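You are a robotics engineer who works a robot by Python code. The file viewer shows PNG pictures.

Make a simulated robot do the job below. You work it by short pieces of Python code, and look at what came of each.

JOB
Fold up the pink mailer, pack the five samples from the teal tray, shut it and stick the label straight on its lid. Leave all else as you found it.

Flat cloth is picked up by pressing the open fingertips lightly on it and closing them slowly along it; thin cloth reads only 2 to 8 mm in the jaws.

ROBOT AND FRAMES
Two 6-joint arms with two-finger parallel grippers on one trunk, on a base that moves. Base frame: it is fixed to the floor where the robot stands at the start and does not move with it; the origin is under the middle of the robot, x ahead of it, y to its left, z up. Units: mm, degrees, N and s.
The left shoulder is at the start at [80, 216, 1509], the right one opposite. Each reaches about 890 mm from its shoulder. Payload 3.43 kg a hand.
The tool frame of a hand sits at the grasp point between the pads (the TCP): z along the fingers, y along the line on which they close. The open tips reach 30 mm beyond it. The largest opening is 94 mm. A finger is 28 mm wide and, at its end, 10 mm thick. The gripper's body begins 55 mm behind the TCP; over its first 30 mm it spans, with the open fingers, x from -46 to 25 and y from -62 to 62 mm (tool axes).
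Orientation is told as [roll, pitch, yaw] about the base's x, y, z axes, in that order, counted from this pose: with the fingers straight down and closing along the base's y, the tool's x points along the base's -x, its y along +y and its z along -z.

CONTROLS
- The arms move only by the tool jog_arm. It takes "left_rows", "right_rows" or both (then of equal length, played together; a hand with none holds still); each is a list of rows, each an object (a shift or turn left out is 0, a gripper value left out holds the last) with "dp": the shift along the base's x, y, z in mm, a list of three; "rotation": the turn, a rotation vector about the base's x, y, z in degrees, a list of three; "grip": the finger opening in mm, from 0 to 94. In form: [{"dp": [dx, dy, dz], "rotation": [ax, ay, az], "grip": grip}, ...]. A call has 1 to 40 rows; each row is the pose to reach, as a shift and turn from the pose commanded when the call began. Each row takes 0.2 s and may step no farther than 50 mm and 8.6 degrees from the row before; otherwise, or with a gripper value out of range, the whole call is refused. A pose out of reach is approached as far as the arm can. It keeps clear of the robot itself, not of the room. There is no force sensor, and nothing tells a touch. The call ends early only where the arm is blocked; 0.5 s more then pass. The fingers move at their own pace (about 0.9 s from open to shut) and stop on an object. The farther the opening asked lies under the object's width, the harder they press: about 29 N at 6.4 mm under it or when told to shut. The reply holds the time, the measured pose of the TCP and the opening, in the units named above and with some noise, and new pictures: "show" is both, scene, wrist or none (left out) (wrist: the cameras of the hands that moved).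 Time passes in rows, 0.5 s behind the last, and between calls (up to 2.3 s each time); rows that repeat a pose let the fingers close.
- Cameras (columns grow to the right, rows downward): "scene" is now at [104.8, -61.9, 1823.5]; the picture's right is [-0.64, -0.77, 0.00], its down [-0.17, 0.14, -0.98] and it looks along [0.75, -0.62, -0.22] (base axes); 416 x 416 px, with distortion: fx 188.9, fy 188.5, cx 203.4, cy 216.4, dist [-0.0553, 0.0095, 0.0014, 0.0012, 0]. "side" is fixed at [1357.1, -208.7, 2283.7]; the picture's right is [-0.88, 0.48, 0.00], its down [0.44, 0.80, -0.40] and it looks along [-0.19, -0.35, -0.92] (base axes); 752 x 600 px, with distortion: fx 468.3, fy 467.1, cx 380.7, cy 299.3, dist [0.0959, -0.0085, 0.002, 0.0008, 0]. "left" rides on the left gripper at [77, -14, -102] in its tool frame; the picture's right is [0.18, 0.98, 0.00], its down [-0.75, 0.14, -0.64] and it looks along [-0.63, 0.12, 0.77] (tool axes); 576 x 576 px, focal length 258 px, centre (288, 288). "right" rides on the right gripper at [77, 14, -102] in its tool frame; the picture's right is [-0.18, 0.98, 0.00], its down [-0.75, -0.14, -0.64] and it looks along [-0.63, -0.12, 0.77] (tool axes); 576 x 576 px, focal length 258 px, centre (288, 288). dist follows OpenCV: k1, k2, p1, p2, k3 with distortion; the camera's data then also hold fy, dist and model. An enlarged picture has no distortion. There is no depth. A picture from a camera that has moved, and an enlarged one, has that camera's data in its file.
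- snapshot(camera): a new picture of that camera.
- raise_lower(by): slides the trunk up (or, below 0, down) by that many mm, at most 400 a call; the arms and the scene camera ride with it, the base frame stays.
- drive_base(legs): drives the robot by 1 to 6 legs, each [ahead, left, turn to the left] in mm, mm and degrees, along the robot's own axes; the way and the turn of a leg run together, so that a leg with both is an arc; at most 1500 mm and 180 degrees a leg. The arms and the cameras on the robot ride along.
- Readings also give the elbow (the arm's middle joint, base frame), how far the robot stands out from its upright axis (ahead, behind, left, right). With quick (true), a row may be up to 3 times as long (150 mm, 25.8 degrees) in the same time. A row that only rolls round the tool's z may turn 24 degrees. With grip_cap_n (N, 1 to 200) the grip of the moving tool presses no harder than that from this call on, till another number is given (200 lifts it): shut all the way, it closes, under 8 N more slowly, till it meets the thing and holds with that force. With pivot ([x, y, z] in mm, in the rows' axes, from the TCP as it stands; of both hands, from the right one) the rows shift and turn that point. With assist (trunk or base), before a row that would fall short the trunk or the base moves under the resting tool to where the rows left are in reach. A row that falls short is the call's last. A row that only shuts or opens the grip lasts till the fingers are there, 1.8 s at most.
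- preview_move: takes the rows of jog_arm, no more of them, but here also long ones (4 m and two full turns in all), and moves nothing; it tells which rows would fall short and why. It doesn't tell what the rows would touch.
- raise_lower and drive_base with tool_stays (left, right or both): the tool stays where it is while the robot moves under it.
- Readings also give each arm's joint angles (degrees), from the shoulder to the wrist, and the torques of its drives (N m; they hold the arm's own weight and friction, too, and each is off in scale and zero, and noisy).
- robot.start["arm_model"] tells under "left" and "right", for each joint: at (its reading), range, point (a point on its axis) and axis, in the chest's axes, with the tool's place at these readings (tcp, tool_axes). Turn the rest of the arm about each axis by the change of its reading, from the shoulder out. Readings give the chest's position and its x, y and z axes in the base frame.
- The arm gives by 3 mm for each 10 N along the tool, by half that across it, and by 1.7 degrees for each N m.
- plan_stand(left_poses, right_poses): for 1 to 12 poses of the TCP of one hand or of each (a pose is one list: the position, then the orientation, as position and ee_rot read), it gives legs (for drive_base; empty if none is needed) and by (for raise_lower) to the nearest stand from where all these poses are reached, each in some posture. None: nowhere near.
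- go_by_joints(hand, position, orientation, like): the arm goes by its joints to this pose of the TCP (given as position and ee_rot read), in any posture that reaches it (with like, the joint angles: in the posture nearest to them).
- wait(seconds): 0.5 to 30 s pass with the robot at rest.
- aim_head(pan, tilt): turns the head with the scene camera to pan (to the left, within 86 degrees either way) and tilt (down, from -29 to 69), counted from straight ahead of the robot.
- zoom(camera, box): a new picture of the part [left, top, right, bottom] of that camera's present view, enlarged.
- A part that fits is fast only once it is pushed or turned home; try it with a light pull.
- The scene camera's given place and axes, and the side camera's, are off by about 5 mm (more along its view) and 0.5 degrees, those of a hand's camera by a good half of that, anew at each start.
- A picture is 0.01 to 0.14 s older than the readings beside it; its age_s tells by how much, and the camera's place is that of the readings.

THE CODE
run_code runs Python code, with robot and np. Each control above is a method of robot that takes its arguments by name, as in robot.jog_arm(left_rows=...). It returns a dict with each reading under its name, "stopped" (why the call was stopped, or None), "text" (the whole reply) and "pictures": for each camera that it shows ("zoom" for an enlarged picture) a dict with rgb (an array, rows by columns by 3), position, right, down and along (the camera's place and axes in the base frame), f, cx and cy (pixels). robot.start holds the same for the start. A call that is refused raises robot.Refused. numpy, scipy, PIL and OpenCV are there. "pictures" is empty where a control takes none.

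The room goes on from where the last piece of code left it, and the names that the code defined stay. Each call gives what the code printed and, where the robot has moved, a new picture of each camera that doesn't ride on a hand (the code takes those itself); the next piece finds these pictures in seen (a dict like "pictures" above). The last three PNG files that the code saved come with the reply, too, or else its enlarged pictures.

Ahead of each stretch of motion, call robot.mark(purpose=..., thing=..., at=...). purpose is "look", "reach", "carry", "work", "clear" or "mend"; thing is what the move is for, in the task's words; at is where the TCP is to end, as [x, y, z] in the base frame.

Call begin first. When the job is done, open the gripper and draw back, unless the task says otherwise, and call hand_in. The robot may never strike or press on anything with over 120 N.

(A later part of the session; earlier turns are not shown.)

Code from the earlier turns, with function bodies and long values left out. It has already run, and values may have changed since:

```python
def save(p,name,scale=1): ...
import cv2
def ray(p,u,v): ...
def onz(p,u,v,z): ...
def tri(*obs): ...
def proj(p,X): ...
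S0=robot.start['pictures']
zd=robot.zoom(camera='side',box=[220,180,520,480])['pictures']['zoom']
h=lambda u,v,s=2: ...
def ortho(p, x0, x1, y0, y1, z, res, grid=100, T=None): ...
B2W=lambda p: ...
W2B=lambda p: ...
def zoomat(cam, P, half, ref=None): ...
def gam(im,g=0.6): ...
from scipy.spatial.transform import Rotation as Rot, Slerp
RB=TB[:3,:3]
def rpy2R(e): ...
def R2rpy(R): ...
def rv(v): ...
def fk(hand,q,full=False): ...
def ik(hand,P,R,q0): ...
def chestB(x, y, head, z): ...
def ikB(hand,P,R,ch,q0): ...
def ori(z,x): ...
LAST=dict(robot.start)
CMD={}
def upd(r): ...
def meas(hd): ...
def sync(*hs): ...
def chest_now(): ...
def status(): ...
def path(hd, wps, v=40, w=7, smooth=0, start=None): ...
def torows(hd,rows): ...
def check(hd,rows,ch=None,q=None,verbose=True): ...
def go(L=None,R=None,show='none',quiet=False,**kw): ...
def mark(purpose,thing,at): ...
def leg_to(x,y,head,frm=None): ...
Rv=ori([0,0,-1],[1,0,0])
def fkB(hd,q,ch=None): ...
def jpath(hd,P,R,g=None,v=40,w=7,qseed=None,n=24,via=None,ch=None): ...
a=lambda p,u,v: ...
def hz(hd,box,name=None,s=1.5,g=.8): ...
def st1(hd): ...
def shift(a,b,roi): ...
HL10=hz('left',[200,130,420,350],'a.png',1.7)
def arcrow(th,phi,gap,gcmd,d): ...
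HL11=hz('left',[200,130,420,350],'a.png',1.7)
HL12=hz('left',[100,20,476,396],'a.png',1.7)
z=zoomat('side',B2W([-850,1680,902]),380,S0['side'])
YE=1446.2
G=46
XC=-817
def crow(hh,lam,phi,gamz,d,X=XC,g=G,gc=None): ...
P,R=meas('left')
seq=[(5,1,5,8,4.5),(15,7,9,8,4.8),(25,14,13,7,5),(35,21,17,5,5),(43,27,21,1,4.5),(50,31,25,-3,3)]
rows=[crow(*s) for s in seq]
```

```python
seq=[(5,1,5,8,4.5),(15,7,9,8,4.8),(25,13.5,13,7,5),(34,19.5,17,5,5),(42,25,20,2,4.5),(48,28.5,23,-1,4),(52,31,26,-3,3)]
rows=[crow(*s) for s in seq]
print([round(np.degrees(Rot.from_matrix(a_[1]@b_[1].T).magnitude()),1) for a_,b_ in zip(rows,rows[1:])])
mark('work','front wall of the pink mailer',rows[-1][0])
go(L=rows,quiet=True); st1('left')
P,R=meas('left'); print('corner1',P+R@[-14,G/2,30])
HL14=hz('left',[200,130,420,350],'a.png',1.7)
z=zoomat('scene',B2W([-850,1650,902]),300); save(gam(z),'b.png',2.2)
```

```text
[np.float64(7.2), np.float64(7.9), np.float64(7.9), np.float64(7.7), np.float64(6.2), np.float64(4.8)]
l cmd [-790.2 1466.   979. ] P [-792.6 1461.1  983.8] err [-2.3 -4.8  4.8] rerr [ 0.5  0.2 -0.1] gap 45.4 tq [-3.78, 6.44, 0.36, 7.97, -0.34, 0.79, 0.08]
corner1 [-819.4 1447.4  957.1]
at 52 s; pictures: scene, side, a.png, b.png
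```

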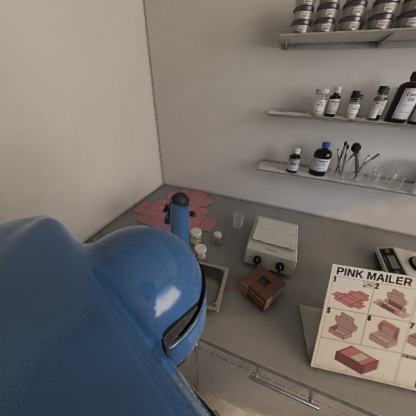

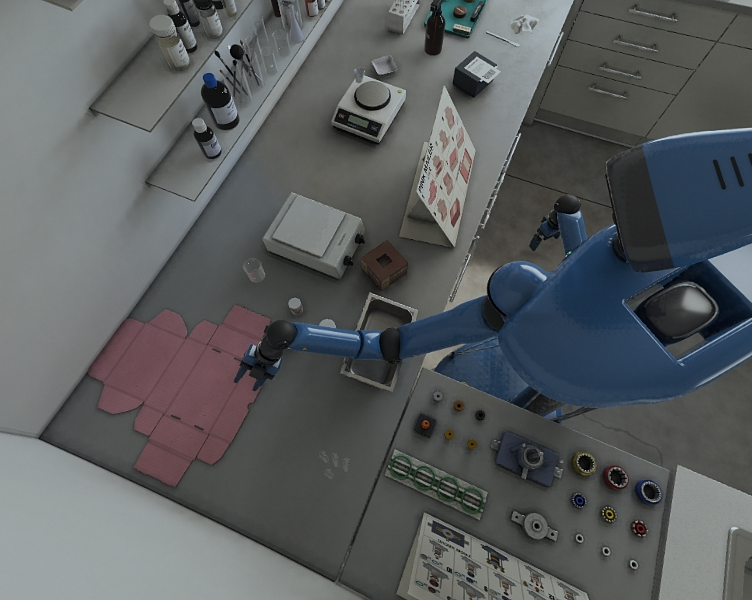

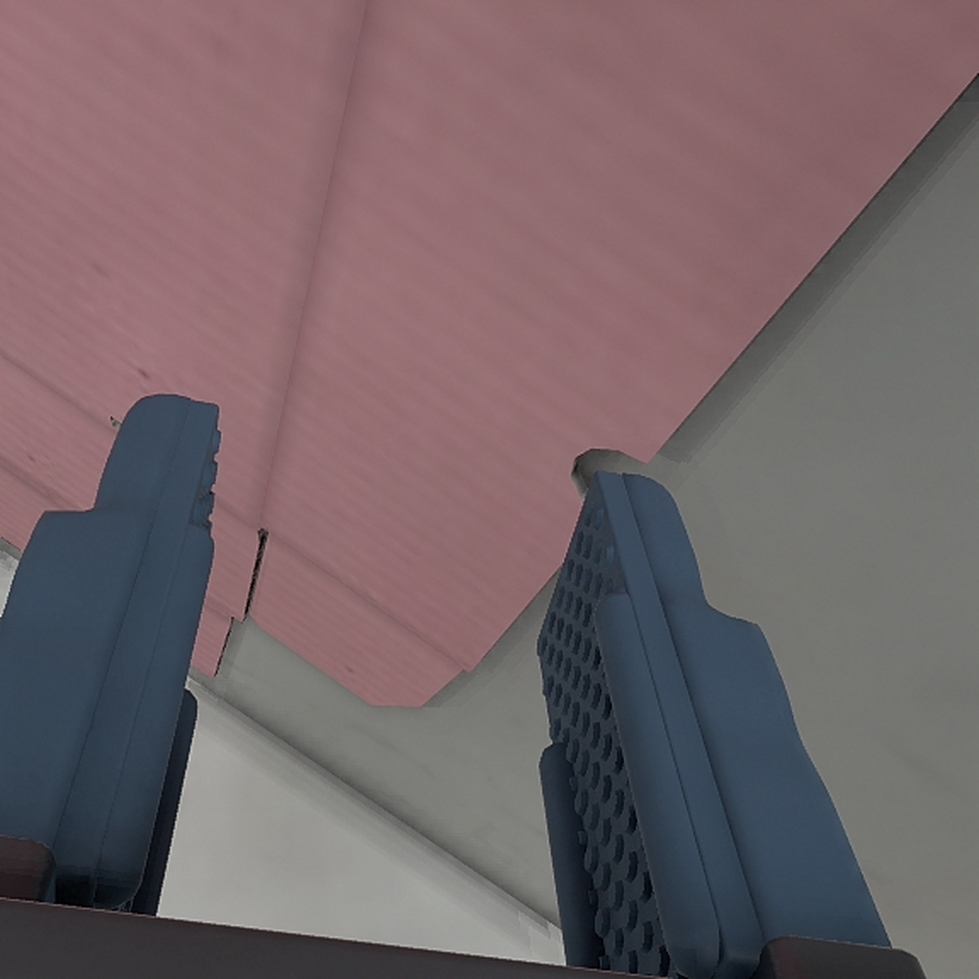

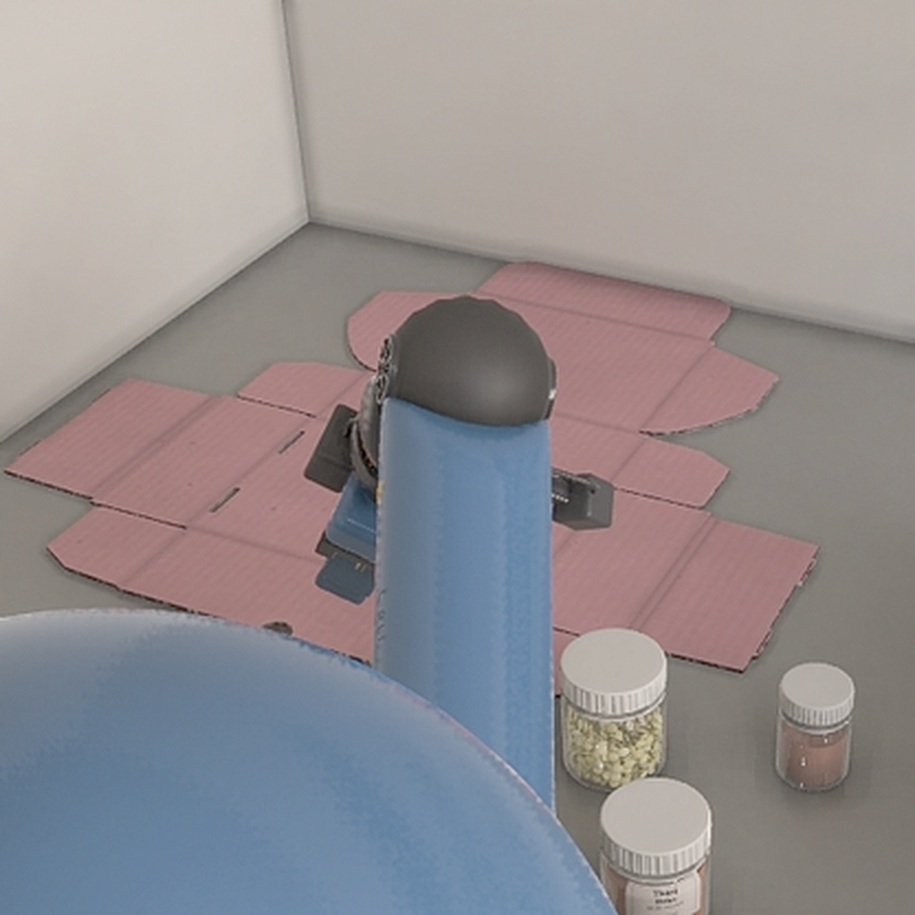

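```python
print(W2B(LAST['left_elbow']))
mark('mend','lift the elbow off the pan',CMD['left'][0]+[0,0,40])
def trunk(by,**kw):
    r=upd(robot.raise_lower(by=by,**kw)); 
    if r['stopped']: print('STOPPED',r['stopped'])
    stay=kw.get('tool_stays')
    for hd in CMD:
        if stay not in (hd,'both'): CMD[hd]=(CMD[hd][0]+[0,0,by],CMD[hd][1])
    return r
trunk(40); status(); print(W2B(LAST['left_elbow']))
zd2=robot.zoom(camera='side',box=[220,180,520,480])['pictures']['zoom']
save(gam(np.hstack([zd['rgb'][150:480,150:520],zd2['rgb'][150:480,150:520]])),'a.png',1.8)
```

```text
[-554.  1131.1 1003.3]
t 53.1 chest [-316.8  704.  1298.1] head -36.96
left P [-789.7 1467.9 1018. ] err [ 0.5  1.9 -1. ] rerr [-0.2 -0.  -0.2] z [-0.53, 0.35, -0.77] x [0.85, 0.27, -0.46] gap 45.4 q [63.0, 40.0, 0.0, 81.0, -19.0, -86.0, 70.0] tq [-0.11, 15.1, -0.04, 6.78, -0.29, 0.6, 0.13]
right P [134.7 799.3 801.5] err [ 0.4 -0.2 -0.7] rerr [ 0.1 -0.1 -0.1] z [0.0, 0.0, -1.0] x [-0.6, -0.8, -0.0] gap 94.1 q [18.0, -11.0, 0.0, 120.0, 0.0, -110.0, -18.0] tq [0.24, 6.55, 0.58, 9.96, 0.0, -0.09, 0.07]
[-553.5 1130.9 1043.6]
at 53 s; pictures: scene, side, a.png
```

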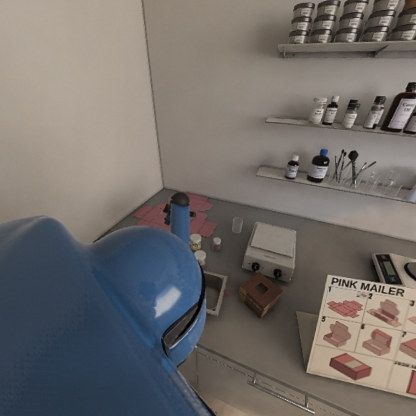

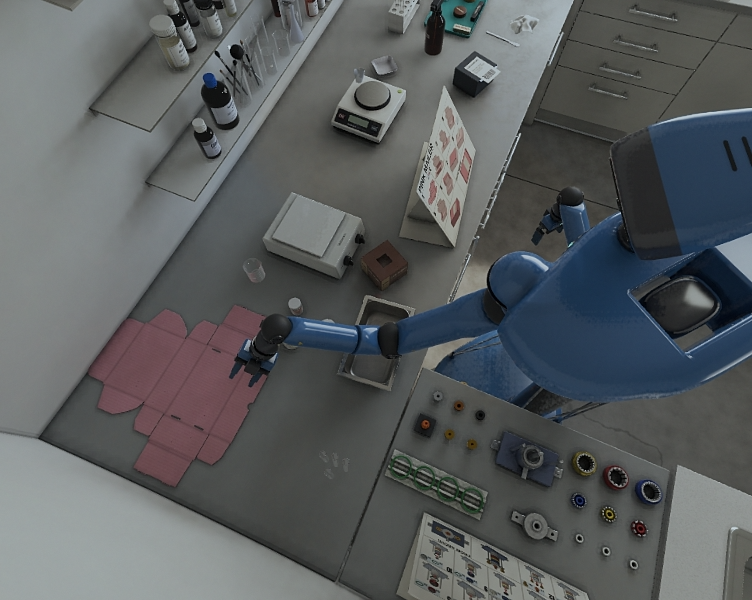

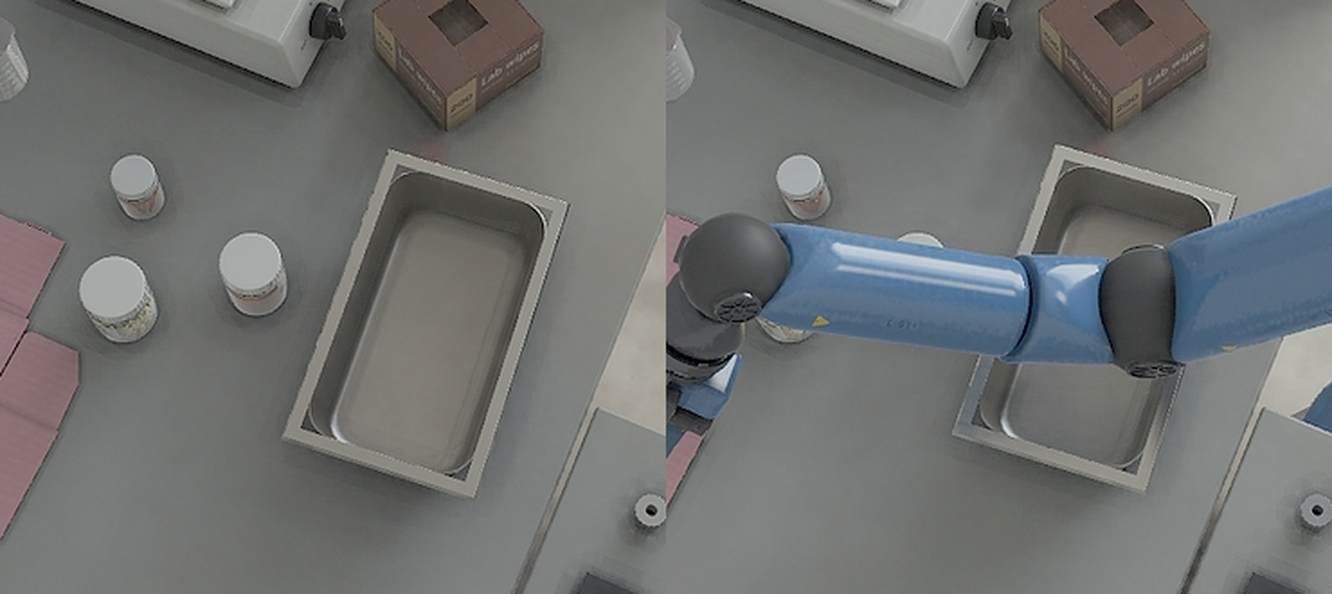

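```python
OBS={ # name:(x0,x1,y0,y1,z0,z1)
'bench':(-1141,2150,1035,1930,0,900),'sidetable':(-1141,-552,330,1028,860,895),'bits':(-900,-580,340,1020,895,950),'homog':(-730,-620,580,780,895,1040),
'hcard':(-1141,-900,430,900,895,1230),'pan':(-695,-412,1078,1272,900,965),'jar1':(-662,-606,1392,1450,900,972),'jar2':(-598,-542,1300,1358,900,970),'jar3':(-560,-516,1436,1480,900,958),
'beaker':(-510,-440,1600,1680,900,980),'tubes':(-945,-860,1100,1200,900,1055),'wipes':(-370,-190,1190,1360,900,975),'stirrer':(-385,-150,1370,1680,900,1015),
'card':(-165,290,1085,1345,900,1190),'scale':(165,410,1465,1700,900,1010),'disp':(520,672,1178,1350,900,978),'spray':(660,750,1435,1530,900,1125),'tray':(805,1085,1368,1590,900,935),
'rack':(730,940,1620,1740,900,1050),'pan2':(1215,1420,1240,1600,900,970),'winbench':(1365,2150,-700,1035,0,900),'backwall':(-1200,2200,1935,2100,0,2500),'leftwall':(-1300,-1143,-1000,2000,0,2500),'shelves':(-480,900,1770,1935,1150,1750),'sink':(-1141,-520,-900,330,0,905)}
def sdbox(P,b):
    lo=np.array(b[0::2]);hi=np.array(b[1::2]);d=np.maximum(lo-P,P-hi)
    return np.linalg.norm(np.maximum(d,0),axis=1)+np.minimum(d.max(1),0)
def hand_pts(P,R,g,fingers=False):
    L=[]
    for x in(-17,17):
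        for y in(-54,-27,0,27,54):
            for z in(-63,-90,-120): L.append((x,y,z,10))
    for y in (-8,8):
        for z in (-65,-95): L.append((-36,y,z,10))
    L+= [(0,0,-150,44),(85,0,-112,28),(55,0,-125,14)]
    if fingers:
        for s in(-1,1):
            for x in(-9,9):
                for z in np.arange(25,-56,-10): L.append((x,s*(g/2+(5 if z>10 else 8)),z,5 if z>10 else 8))
    L=np.array(L,float); return P+L[:,:3]@R.T,L[:,3]
def arm_pts(hd,q,ch,g=50,fingers=False):
    c,Rc=ch;p,r,pts=fk(hd,q,True);S,E,W=[c+Rc@pts[i] for i in(1,3,5)]
    t=np.linspace(0,1,9)[:,None]
    A=np.vstack([S+(E-S)*t,E+(W-E)*t]); rad=np.r_[np.linspace(65,52,9),np.linspace(52,46,9)]
    H,hr=hand_pts(c+Rc@p,Rc@r,g,fingers)
    return np.vstack([A,H]),np.r_[rad,hr],['upper']*9+['fore']*9+['hand']*len(H)
def clear(hd,rows,ch=None,q=None,lim=40,skip=()):
    ch=chest_now() if ch is None else ch
    Q,w=check(hd,rows,ch,q); best={}
    for i,(qq,row) in enumerate(zip(Q,rows)):
        A,rad,nm=arm_pts(hd,qq,ch,row[2])
        for k,b in OBS.items():
            if k in skip: continue
            d=sdbox(A,b)-rad; j=d.argmin()
            if d[j]<lim and (k not in best or d[j]<best[k][0]): best[k]=(int(round(d[j])),nm[j],i)
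    print('  clearances',best); return Q
c,Rc=chest_now(); ch0=(np.array([c[0],c[1],1265.]),Rc)
seq1=[(5,1,5,8,4.5),(16,7,9,8,4.8),(28,13.5,12.5,7,5),(40,19.5,15,5,5),(52,24,17,2,5),(62,26,18,-1,4.5),(70,26,19,-3,3.5)]
rows=[crow(0,0,3.5,8,4)]+[crow(*s) for s in seq1]
clear('left',rows,ch0,np.array([70,63,0,36,1,-98,50]))
seq2=[(70+130*s,26-11*s,19+23*s,-3,4) for s in np.linspace(0,1,7)[1:]]
clear('left',[crow(*s) for s in seq2],ch0,np.array([66,50,0,66,-15,-90,65]));
print('HL14 notch',W2B(onz(HL14,*h(650,462,1.7),901.5)))
```

```text
left n 8 ikerr 0.0 jump 17 min [ 63.  46.   0.  28. -17. -96.  49.] max [ 70.  66.   0.  75.   3. -91.  66.] end [ 63.  46.   0.  75. -17. -93.  66.]
  clearances {'pan': (20, 'upper', 5)}
left n 6 ikerr 0.0 jump 12 min [ 64.  47.   0.  78. -13. -95.  66.] max [ 69.  53.   0.  85.   5. -93.  69.] end [ 69.  53.   0.  85.   5. -93.  69.]
  clearances {'pan': (27, 'upper', 0)}
HL14 notch [-845.6 1443.1  901.5]
at 53 s; pictures: none, as the robot has not moved
```

```python
mark('mend','front wall of the pink mailer',crow(0,0,3.5,8,4)[0])
rows=path('left',[(*crow(33+14,0,3.5,8,-5),25)],w=7); clear('left',rows)
go(L=rows,quiet=True); trunk(-33); st1('left')
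rows=path('left',[(*crow(4,0,3.5,8,-4),10),(*crow(-0.5,0,3.5,8,-3),4)])+[crow(-0.6,0,3.5,8,0.5),crow(-0.6,0,3.5,8,4)]
clear('left',rows)
go(L=rows,quiet=True); st1('left')
P,R=meas('left'); print('corner1',P+R@[-14,G/2,30])
HL13=hz('left',[290,200,400,310],'a.png',1.5)
```

```text
left n 6 ikerr 0.0 jump 14 min [ 64.  43.   0.  36. -15. -98.  49.] max [ 70.  63.   0.  78.   2. -90.  66.] end [ 70.  63.   0.  36.   2. -97.  49.]
  clearances {'pan': (39, 'upper', 0)}
l cmd [-800.2 1462.4  945.6] P [-799.2 1461.8  945.7] err [ 1.  -0.6  0.1] rerr [ 0.1  0.1 -0.2] gap 45.4 tq [0.32, 16.86, 0.2, 7.09, 0.06, 0.15, 0.06]
left n 5 ikerr 0.0 jump 4 min [ 70.  64.   0.  25.   2. -95.  49.] max [ 70.  67.   0.  34.   2. -90.  49.] end [ 70.  67.   0.  25.   2. -90.  49.]
  clearances {}
l cmd [-800.2 1469.2  931. ] P [-798.1 1465.2  931.6] err [ 2.1 -4.   0.6] rerr [-0.1  0.  -0.1] gap 46.1 tq [-0.99, 17.18, 0.01, 6.64, 0.36, 1.19, 0.08]
corner1 [-815.  1446.2  900.3]
at 57 s; pictures: scene, side, a.png
```

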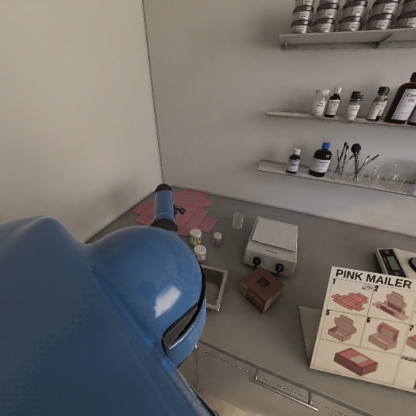

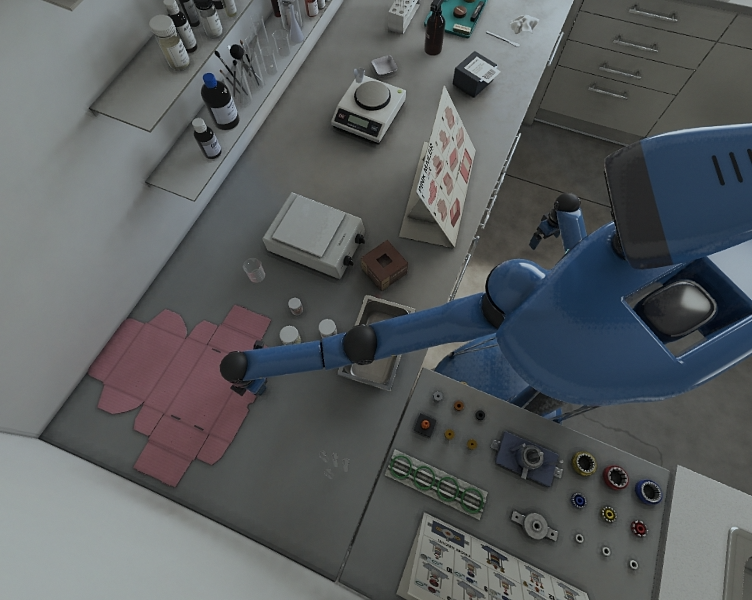

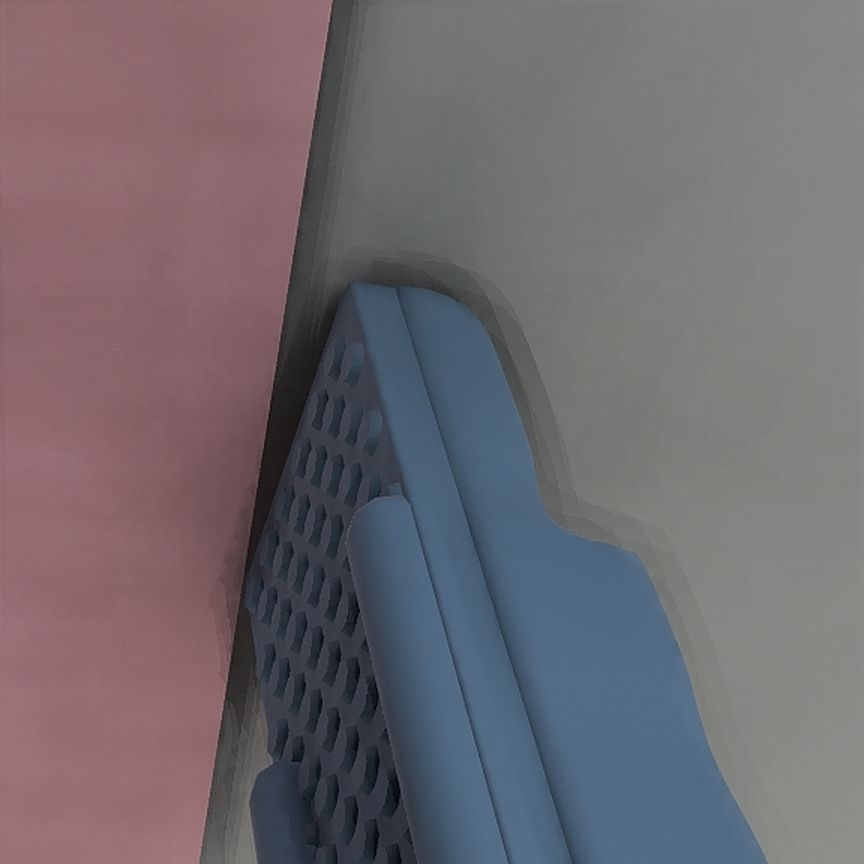

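```python
seq1=[(5,1,5,8,4.5),(16,7,9,7,5),(28,13.5,12.5,4,5),(40,19,15,0.5,5),(50,22,17,-2.5,4)]
rows=[crow(*s) for s in seq1]; clear('left',rows)
mark('work','front wall of the pink mailer',rows[-1][0])
go(L=rows,quiet=True); st1('left')
P,R=meas('left'); print('corner1',P+R@[-14,G/2,30],W2B(LAST['left_elbow']))
HL14=hz('left',[200,130,420,350],'a.png',1.7)
z=zoomat('scene',B2W([-850,1650,902]),300); save(gam(z),'b.png',2.2)
```

```text
left n 5 ikerr 0.0 jump 19 min [ 65.  47.   0.  33. -13. -95.  49.] max [ 70.  64.   0.  70.   2. -92.  65.] end [ 65.  47.   0.  70. -13. -93.  65.]
  clearances {'pan': (30, 'upper', 4)}
l cmd [-793.5 1469.2  978.6] P [-790.4 1466.4  978.3] err [ 3.1 -2.8 -0.3] rerr [-0.5 -0.2 -0.1] gap 46.0 tq [-0.81, 17.13, 0.5, 7.72, 0.37, 1.65, 0.2]
corner1 [-813.9 1449.8  950.1] [-578.1 1152.2 1043.8]
at 59 s; pictures: scene, side, a.png, b.png
```

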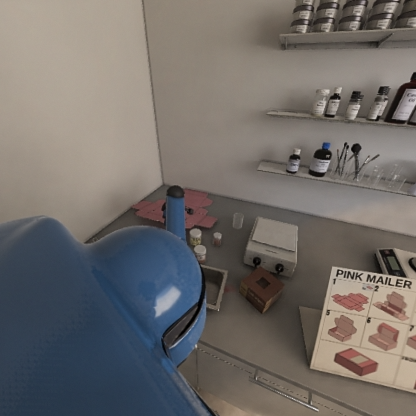

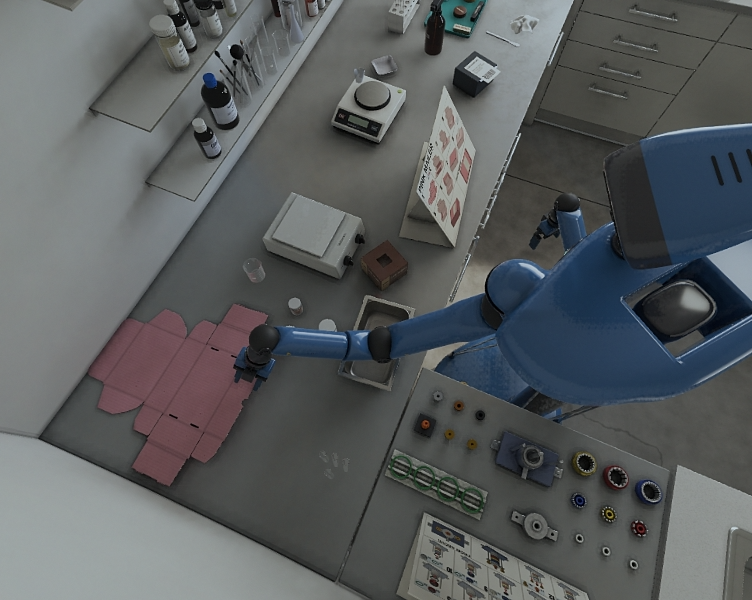

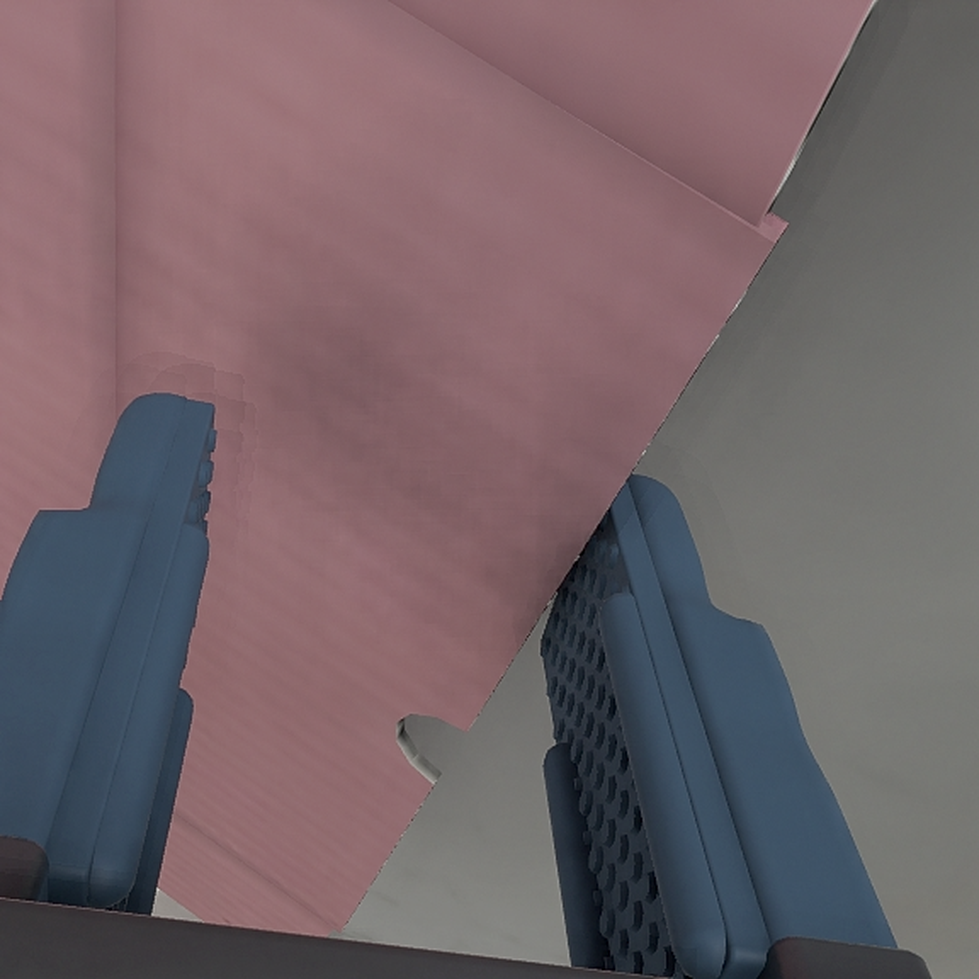

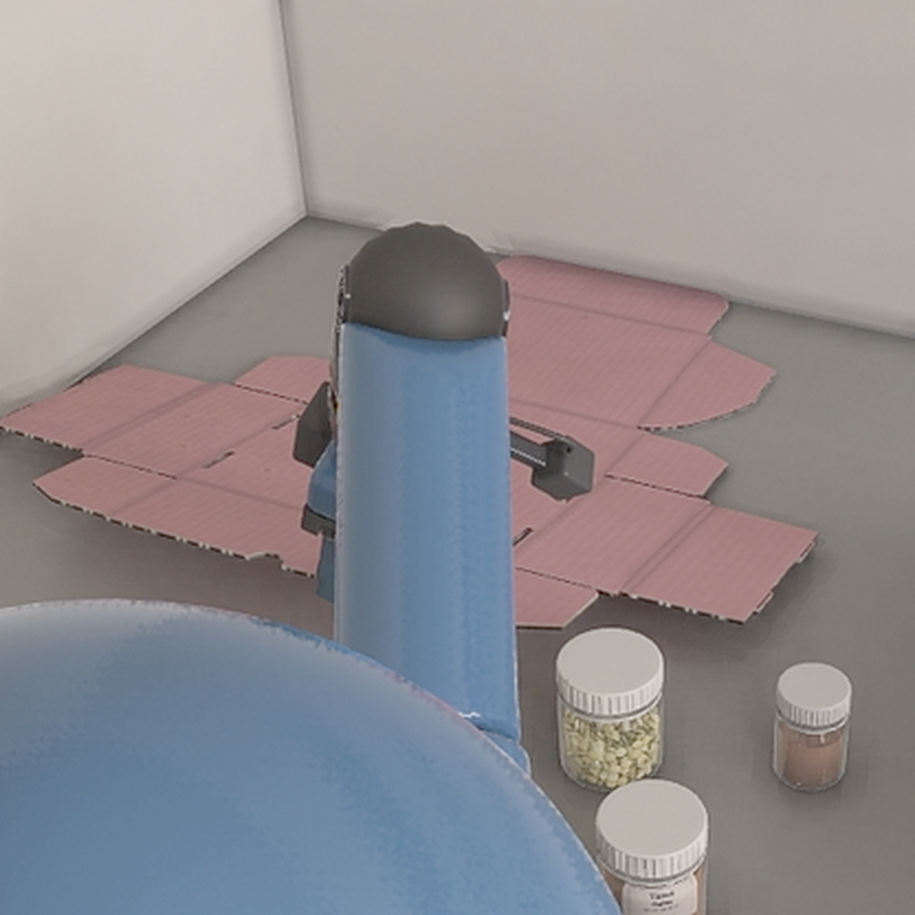

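```python
HX,HY,HW=112.6,71.7,70.6
def blank_panels(A):
    """A: dict of fold angles (deg). returns {name:(T4x4,polygon Nx2)} in the box frame; panel frame: u along crease, v outwards, w = inside normal"""
    g=lambda k:A.get(k,0.)
    def hinge(T,o,d,ang):
        d=np.array([*d,0.]);u=np.cross(d,[0,0,1.]);M=np.eye(4);M[:3,:3]=np.stack([u,d,[0,0,1.]],1)@rv([ang,0,0]);M[:2,3]=o
        return T@M
    I=np.eye(4);P={}
    P['base']=(I,[(-HX,-HY),(HX,-HY),(HX,HY),(-HX,HY)])
    F=hinge(I,(0,-HY),(0,-1),g('f')); Bk=hinge(I,(0,HY),(0,1),g('b'))
    P['front']=(F,[(-110,0),(110,0),(110,HW),(10.5,HW),(7.4,HW-7.4),(0,HW-10.5),(-7.4,HW-7.4),(-10.5,HW),(-110,HW)])
    P['back']=(Bk,[(-110,0),(110,0),(110,HW),(-110,HW)])
    ear=[(2.5,0),(2.5,64),(5,66.5),(52.5,66.5),(65.5,42),(68.5,0)]
    for T,nm,sg in((F,'f',-1),(Bk,'b',1)):
        for s,sn in((1,'r'),(-1,'l')):
            k=s*sg; E=hinge(T,(k*110,0),(k,0),g('e'+nm+sn)); P['e'+nm+sn]=(E,[(-k*a,b) for a,b in ear])
    Ld=hinge(Bk,(0,HW),(0,1),g('lid')); P['lid']=(Ld,[(-102.5,0),(102.5,0),(102.5,140),(-102.5,140)])
    P['tuck']=(hinge(Ld,(0,140),(0,1),g('t')),[(-97.5,0),(97.5,0),(97.5,45),(92,59),(78,65),(-78,65),(-92,59),(-97.5,45)])
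    dust=[(2.5,0),(9,20),(27,40.5),(61,61.3),(111.5,61.3),(133,0)]
    for s,sn in((1,'r'),(-1,'l')):
        P['d'+sn]=(hinge(Ld,(s*102.5,0),(s,0),g('d'+sn)),[(-s*a,b) for a,b in dust])
        O=hinge(I,(s*HX,0),(s,0),g('s'+sn)); P['s'+sn]=(O,[(-73,0),(73,0),(73,72.2),(-73,72.2)])
        S=hinge(O,(0,72.2),(0,1),g('p'+sn)); P['p'+sn]=(S,[(-69,0),(69,0),(69,7),(-69,7)])
        P['i'+sn]=(hinge(S,(0,7),(0,1),g('i'+sn)),[(-68.7,0),(68.7,0),(65.7,68.3),(51,68.3),(49,71.3),(27,71.3),(25,68.3),(-25,68.3),(-27,71.3),(-49,71.3),(-51,68.3),(-65.7,68.3)])
    return P
def boxT(A):
    T=np.eye(4);T[:3,:3]=Rot.from_euler('yxz',[A.get('ry',0),A.get('rx',0),A.get('rz',0)],degrees=True).as_matrix();T[:3,3]=[A['x'],A['y'],A.get('z',901)];return T
def ppt(A,name,u,v,w=0,P=None):
    P=blank_panels(A) if P is None else P
    return (boxT(A)@P[name][0]@[u,v,w,1])[:3]
def polys(A):
    P=blank_panels(A);T=boxT(A)
    return {k:(T@M@np.array([[a,b,0,1] for a,b in pl]).T).T[:,:3] for k,(M,pl) in P.items()}
CORR={}
def pB(p,X): return proj(p,np.atleast_2d(X)@RB.T)
def overlay(p,A,s=1.5,g=.7,only=None,extra=()):
    im=cv2.resize(gam(p,g),None,fx=s,fy=s,interpolation=cv2.INTER_CUBIC)
    for k,X in (polys(A).items() if A else ()):
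        if only and k not in only: continue
        if (((X@RB.T)-p['position'])@p['along']).min()<15: continue
        uv=(pB(p,X)+.5)*s-.5; cv2.polylines(im,[np.round(uv*16).astype(np.int32)],True,(0,255,120),1,cv2.LINE_AA,4)
    for X in extra:
        uv=(pB(p,X)+.5)*s-.5
        for q in uv: cv2.circle(im,tuple(np.round(q).astype(int).tolist()),3,(255,255,0),1,cv2.LINE_AA)
    return im
# camera corrections: rotate the side camera so that it agrees with the hand camera on the flat blank
A0=dict(x=-854,y=1588.2,z=901)
ZS=zoomat('side',B2W([-850,1660,920]),380,S0['side']); ZC=zoomat('scene',B2W([-850,1650,902]),320)
A=dict(A0,rx=-13,y=1659.9-71.7*np.cos(np.radians(13)),z=901+71.7*np.sin(np.radians(13)),b=13)
save(overlay(ZS,A,1.6),'a.png'); save(overlay(ZC,A,2.5),'b.png'); save(overlay(HL14,A,1.6),'c.png')
```

```text
at 59 s; pictures: a.png, b.png, c.png
```

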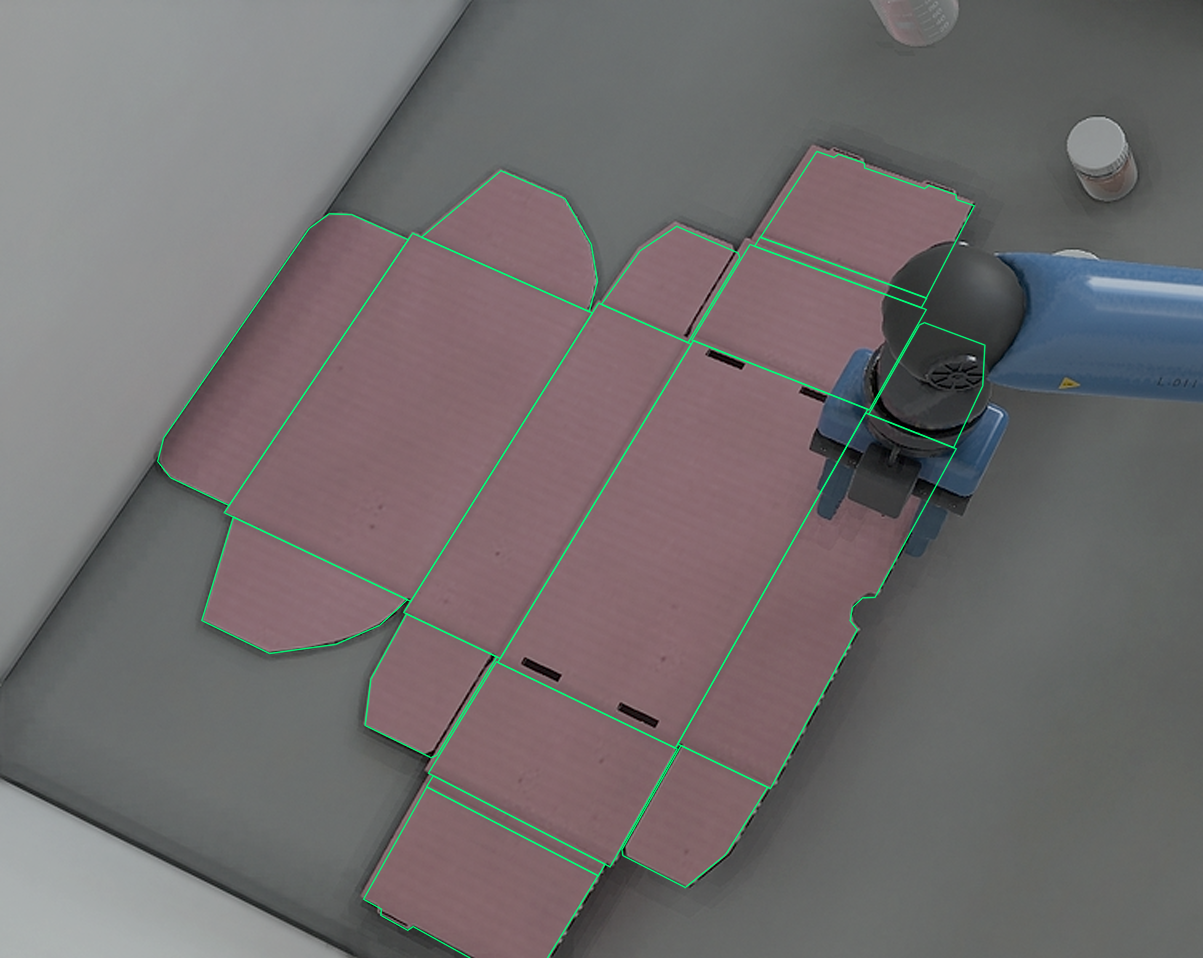

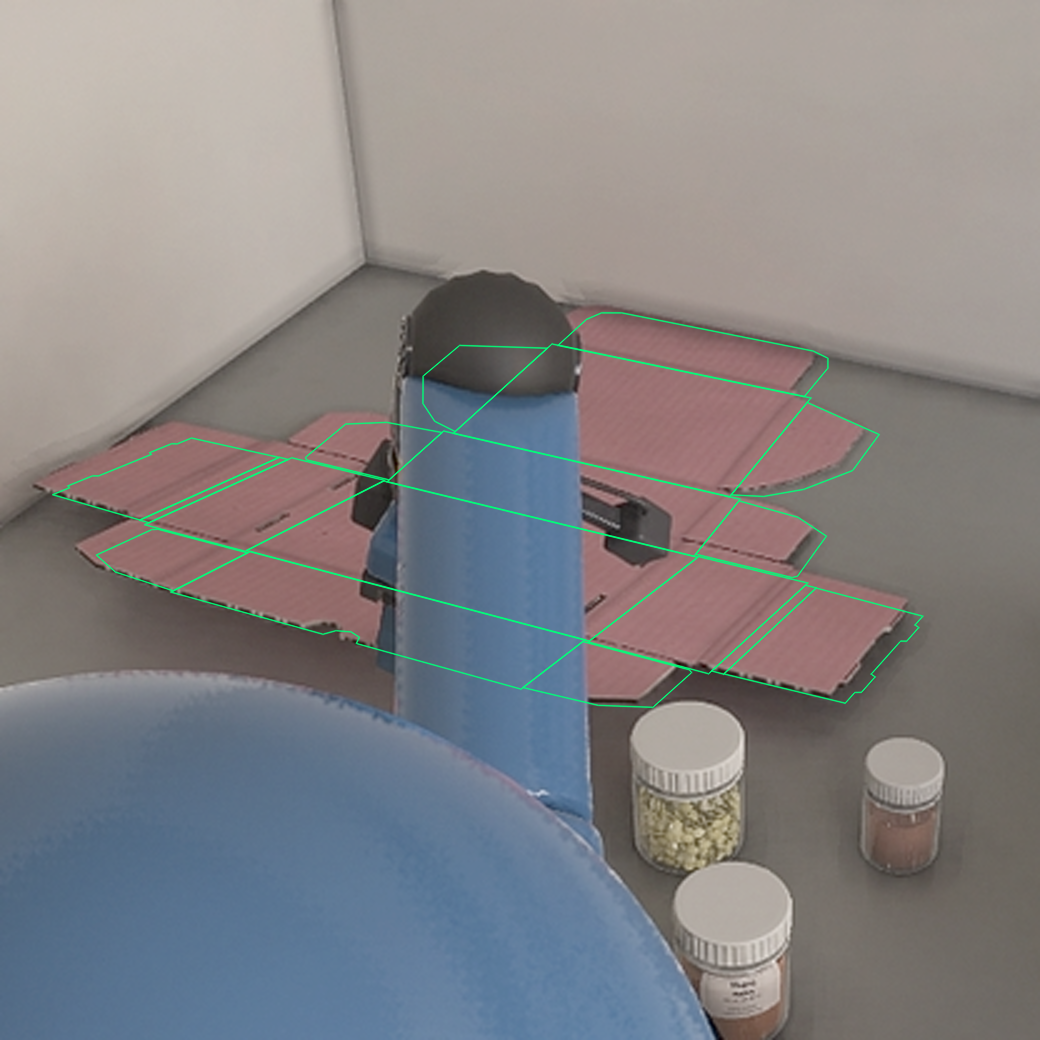

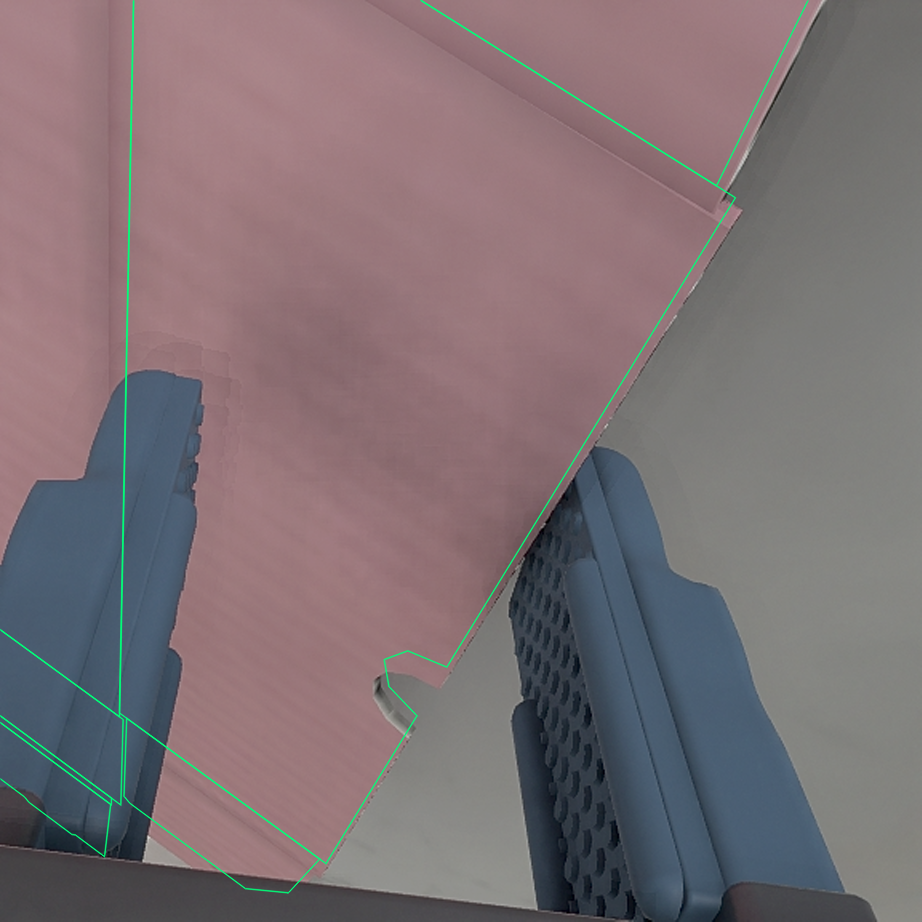

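```python
Ct=np.array([14,G/2,19.])
print('contact cmd',CMD['left'][0]+CMD['left'][1]@Ct,'meas',meas('left')[0]+meas('left')[1]@Ct)
C0=CMD['left'][0]+CMD['left'][1]@Ct
def hrow(Cp,lam,phi,gz=0,g=G,ct=None):
    R=rv([0,0,-gz])@rv([phi,0,0])@rv([0,lam,0])@Rv
    return (np.array(Cp,float)-R@(Ct if ct is None else ct),R,g)
rows=[]
for s in np.linspace(0,1,7)[1:]:
    hh=50+85*s; Rr=245-20*s
    Y=YE+Rr-np.sqrt(Rr**2-hh**2)+3.0
    rows.append(hrow([C0[0],Y,900.3+hh],22,17+29*s,-2.5*(1-s)))
    print(round(hh),round(Y,1))
clear('left',rows)
```

```text
contact cmd [-787.  1454.2  950. ] meas [-783.8 1451.1  949.9]
64 1457.9
78 1462.4
92 1468.2
107 1475.2
121 1483.8
135 1494.2
left n 6 ikerr 0.0 jump 4 min [ 65.  42.   0.  75. -11. -92.  65.] max [ 68.  46.   0.  88.   1. -80.  69.] end [ 68.  42.   0.  88.   1. -80.  69.]
  clearances {'pan': (6, 'upper', 5)}
at 59 s; pictures: none, as the robot has not moved
```

```python
def Yof(hh): 
    Rr=245-20*(hh-50)/85; return YE+Rr-np.sqrt(Rr**2-hh**2)+3.0
rows=[hrow([C0[0],Yof(hh),900.3+hh],22,ph,gz) for hh,ph,gz in [(62,19,-2),(75,22,-1.5),(88,25,-1),(100,28,-1)]]
clear('left',rows)
mark('work','front wall of the pink mailer',rows[-1][0])
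go(L=rows,quiet=True); st1('left')
HL15=hz('left',[200,130,420,350],'a.png',1.6)
ZS=zoomat('side',B2W([-850,1660,920]),380,S0['side']); ZC=zoomat('scene',B2W([-850,1650,930]),340)
al=27.5
A=dict(A0,rx=-al,y=1659.9-71.7*np.cos(np.radians(al)),z=901+71.7*np.sin(np.radians(al)),b=al)
save(overlay(ZS,A,1.6),'b.png'); save(gam(ZC),'c.png',2.3)
```

```text
left n 4 ikerr 0.0 jump 3 min [ 65.  47.   0.  72. -12. -93.  64.] max [ 66.  47.   0.  79.  -7. -91.  65.] end [ 66.  47.   0.  79.  -7. -91.  65.]
  clearances {'pan': (27, 'upper', 2)}
l cmd [-793.  1481.2 1031.3] P [-790.5 1481.3 1031. ] err [ 2.5  0.1 -0.3] rerr [-0.  -0.1 -0. ] gap 45.6 tq [-0.35, 15.54, 0.14, 7.01, 0.13, 1.2, 0.19]
at 60 s; pictures: scene, side, a.png, b.png, c.png
```

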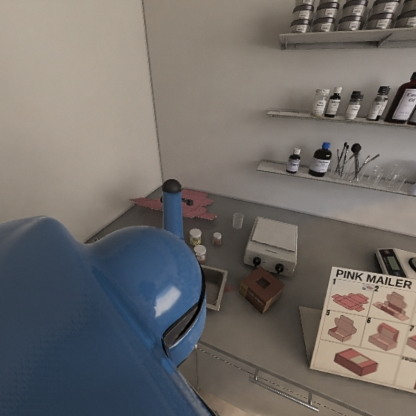

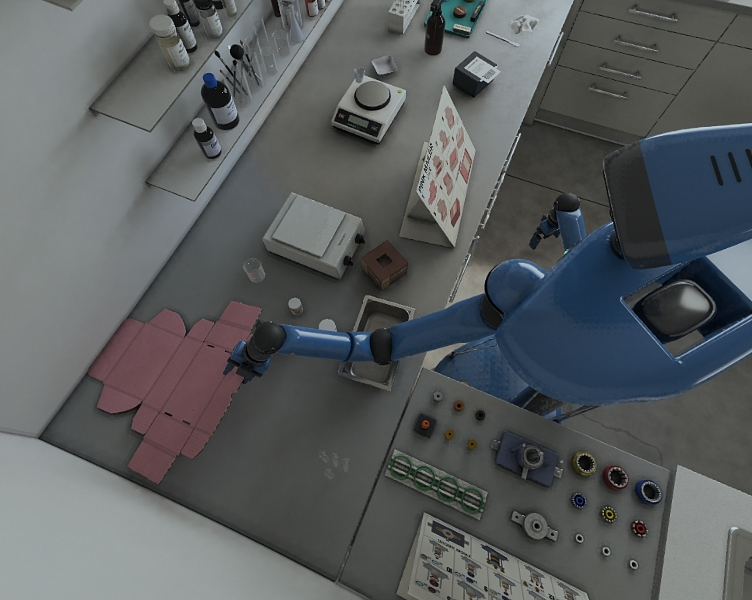

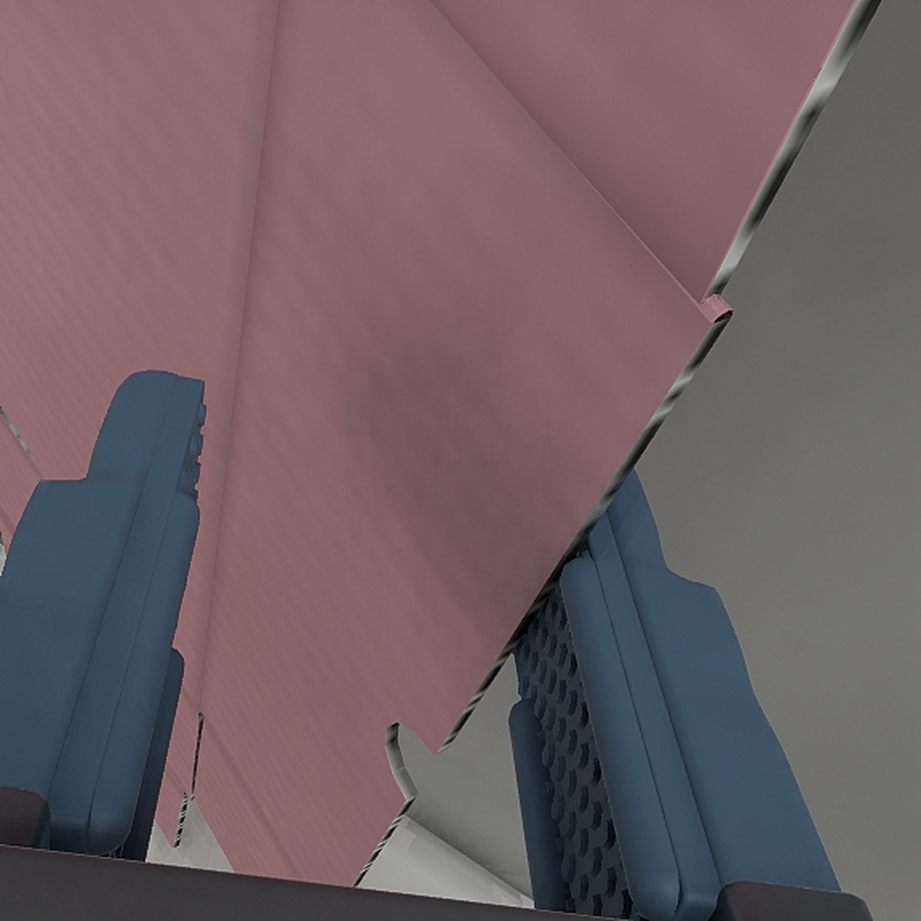

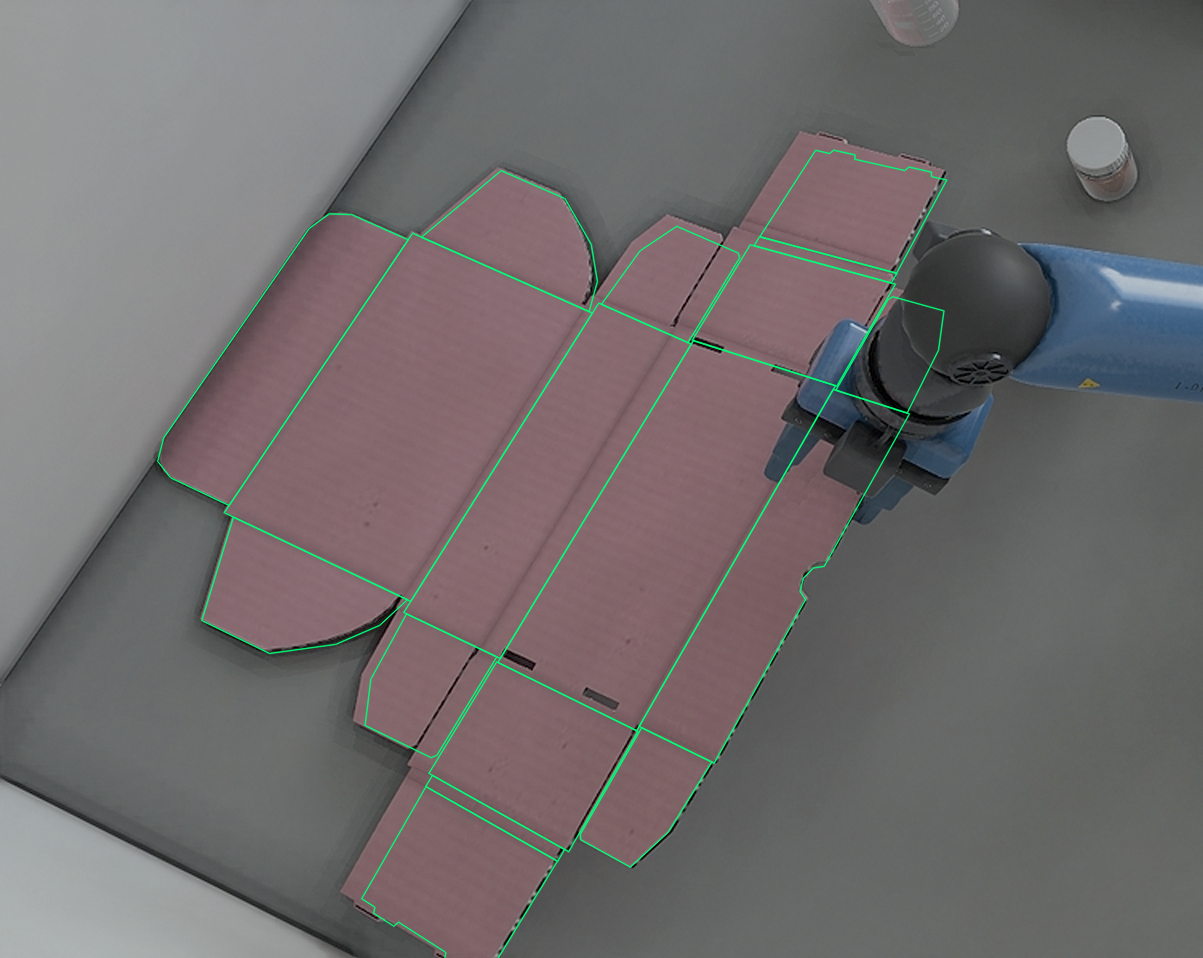

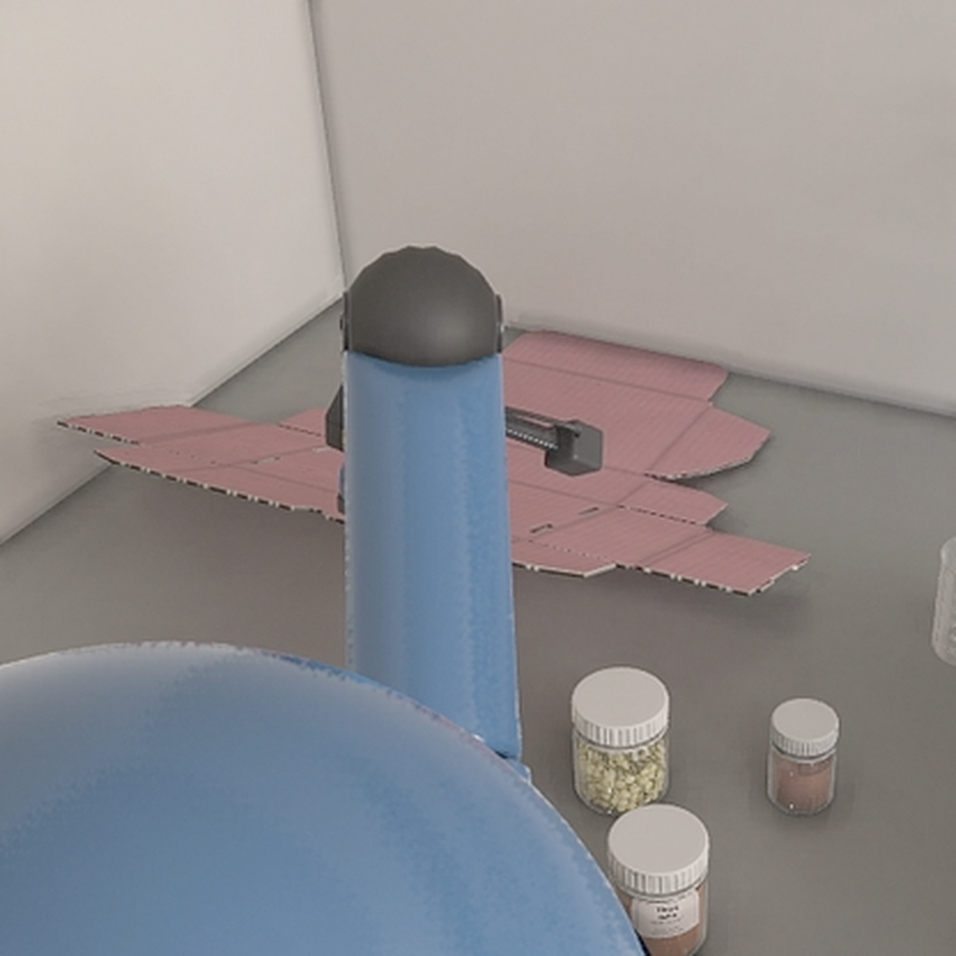

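```python
trunk(110,tool_stays='left'); st1('left')
Ct2=np.array([14,G/2,10.]); C1=CMD['left'][0]+CMD['left'][1]@Ct2; print(C1)
rows=[]
for s in np.linspace(0,1,5)[1:]:
    rows.append(hrow(C1+np.array([0,13,22])*s,22,28+26*s,-1*(1-s),ct=Ct2))
for dd in (10,20,30):
    Rk=rows[3][1]; rows.append((rows[3][0]+dd*np.array([0,np.sin(np.radians(54)),-np.cos(np.radians(54))]),Rk,G))
clear('left',rows)
mark('reach','front wall of the pink mailer',rows[-1][0])
go(L=rows,quiet=True); st1('left')
HL16=hz('left',[130,100,450,420],'a.png',1.6)
ZS=zoomat('side',B2W([-850,1660,920]),380,S0['side']); save(gam(ZS),'b.png',1.5)
```

```text
l cmd [-793.  1481.2 1031.3] P [-790.4 1480.1 1029.5] err [ 2.6 -1.1 -1.8] rerr [ 0.  -0.2  0.1] gap 45.5 tq [-0.22, 15.47, 0.02, 8.06, 0.18, 1.15, 0.09]
[-783.5 1467.9 1007.7]
left n 7 ikerr 0.0 jump 6 min [ 67.  29.   0.  76.  -4. -73.  68.] max [ 69.  37.   0.  85.   6. -52.  69.] end [ 68.  32.   0.  77.   5. -52.  69.]
  clearances {}
l cmd [-792.7 1506.9 1039.2] P [-789.6 1507.1 1039.8] err [3.1 0.2 0.6] rerr [0.1 0.1 0.2] gap 45.2 tq [0.06, 14.06, -0.33, 8.31, 0.03, 1.06, 0.15]
at 64 s; pictures: scene, side, a.png, b.png
```

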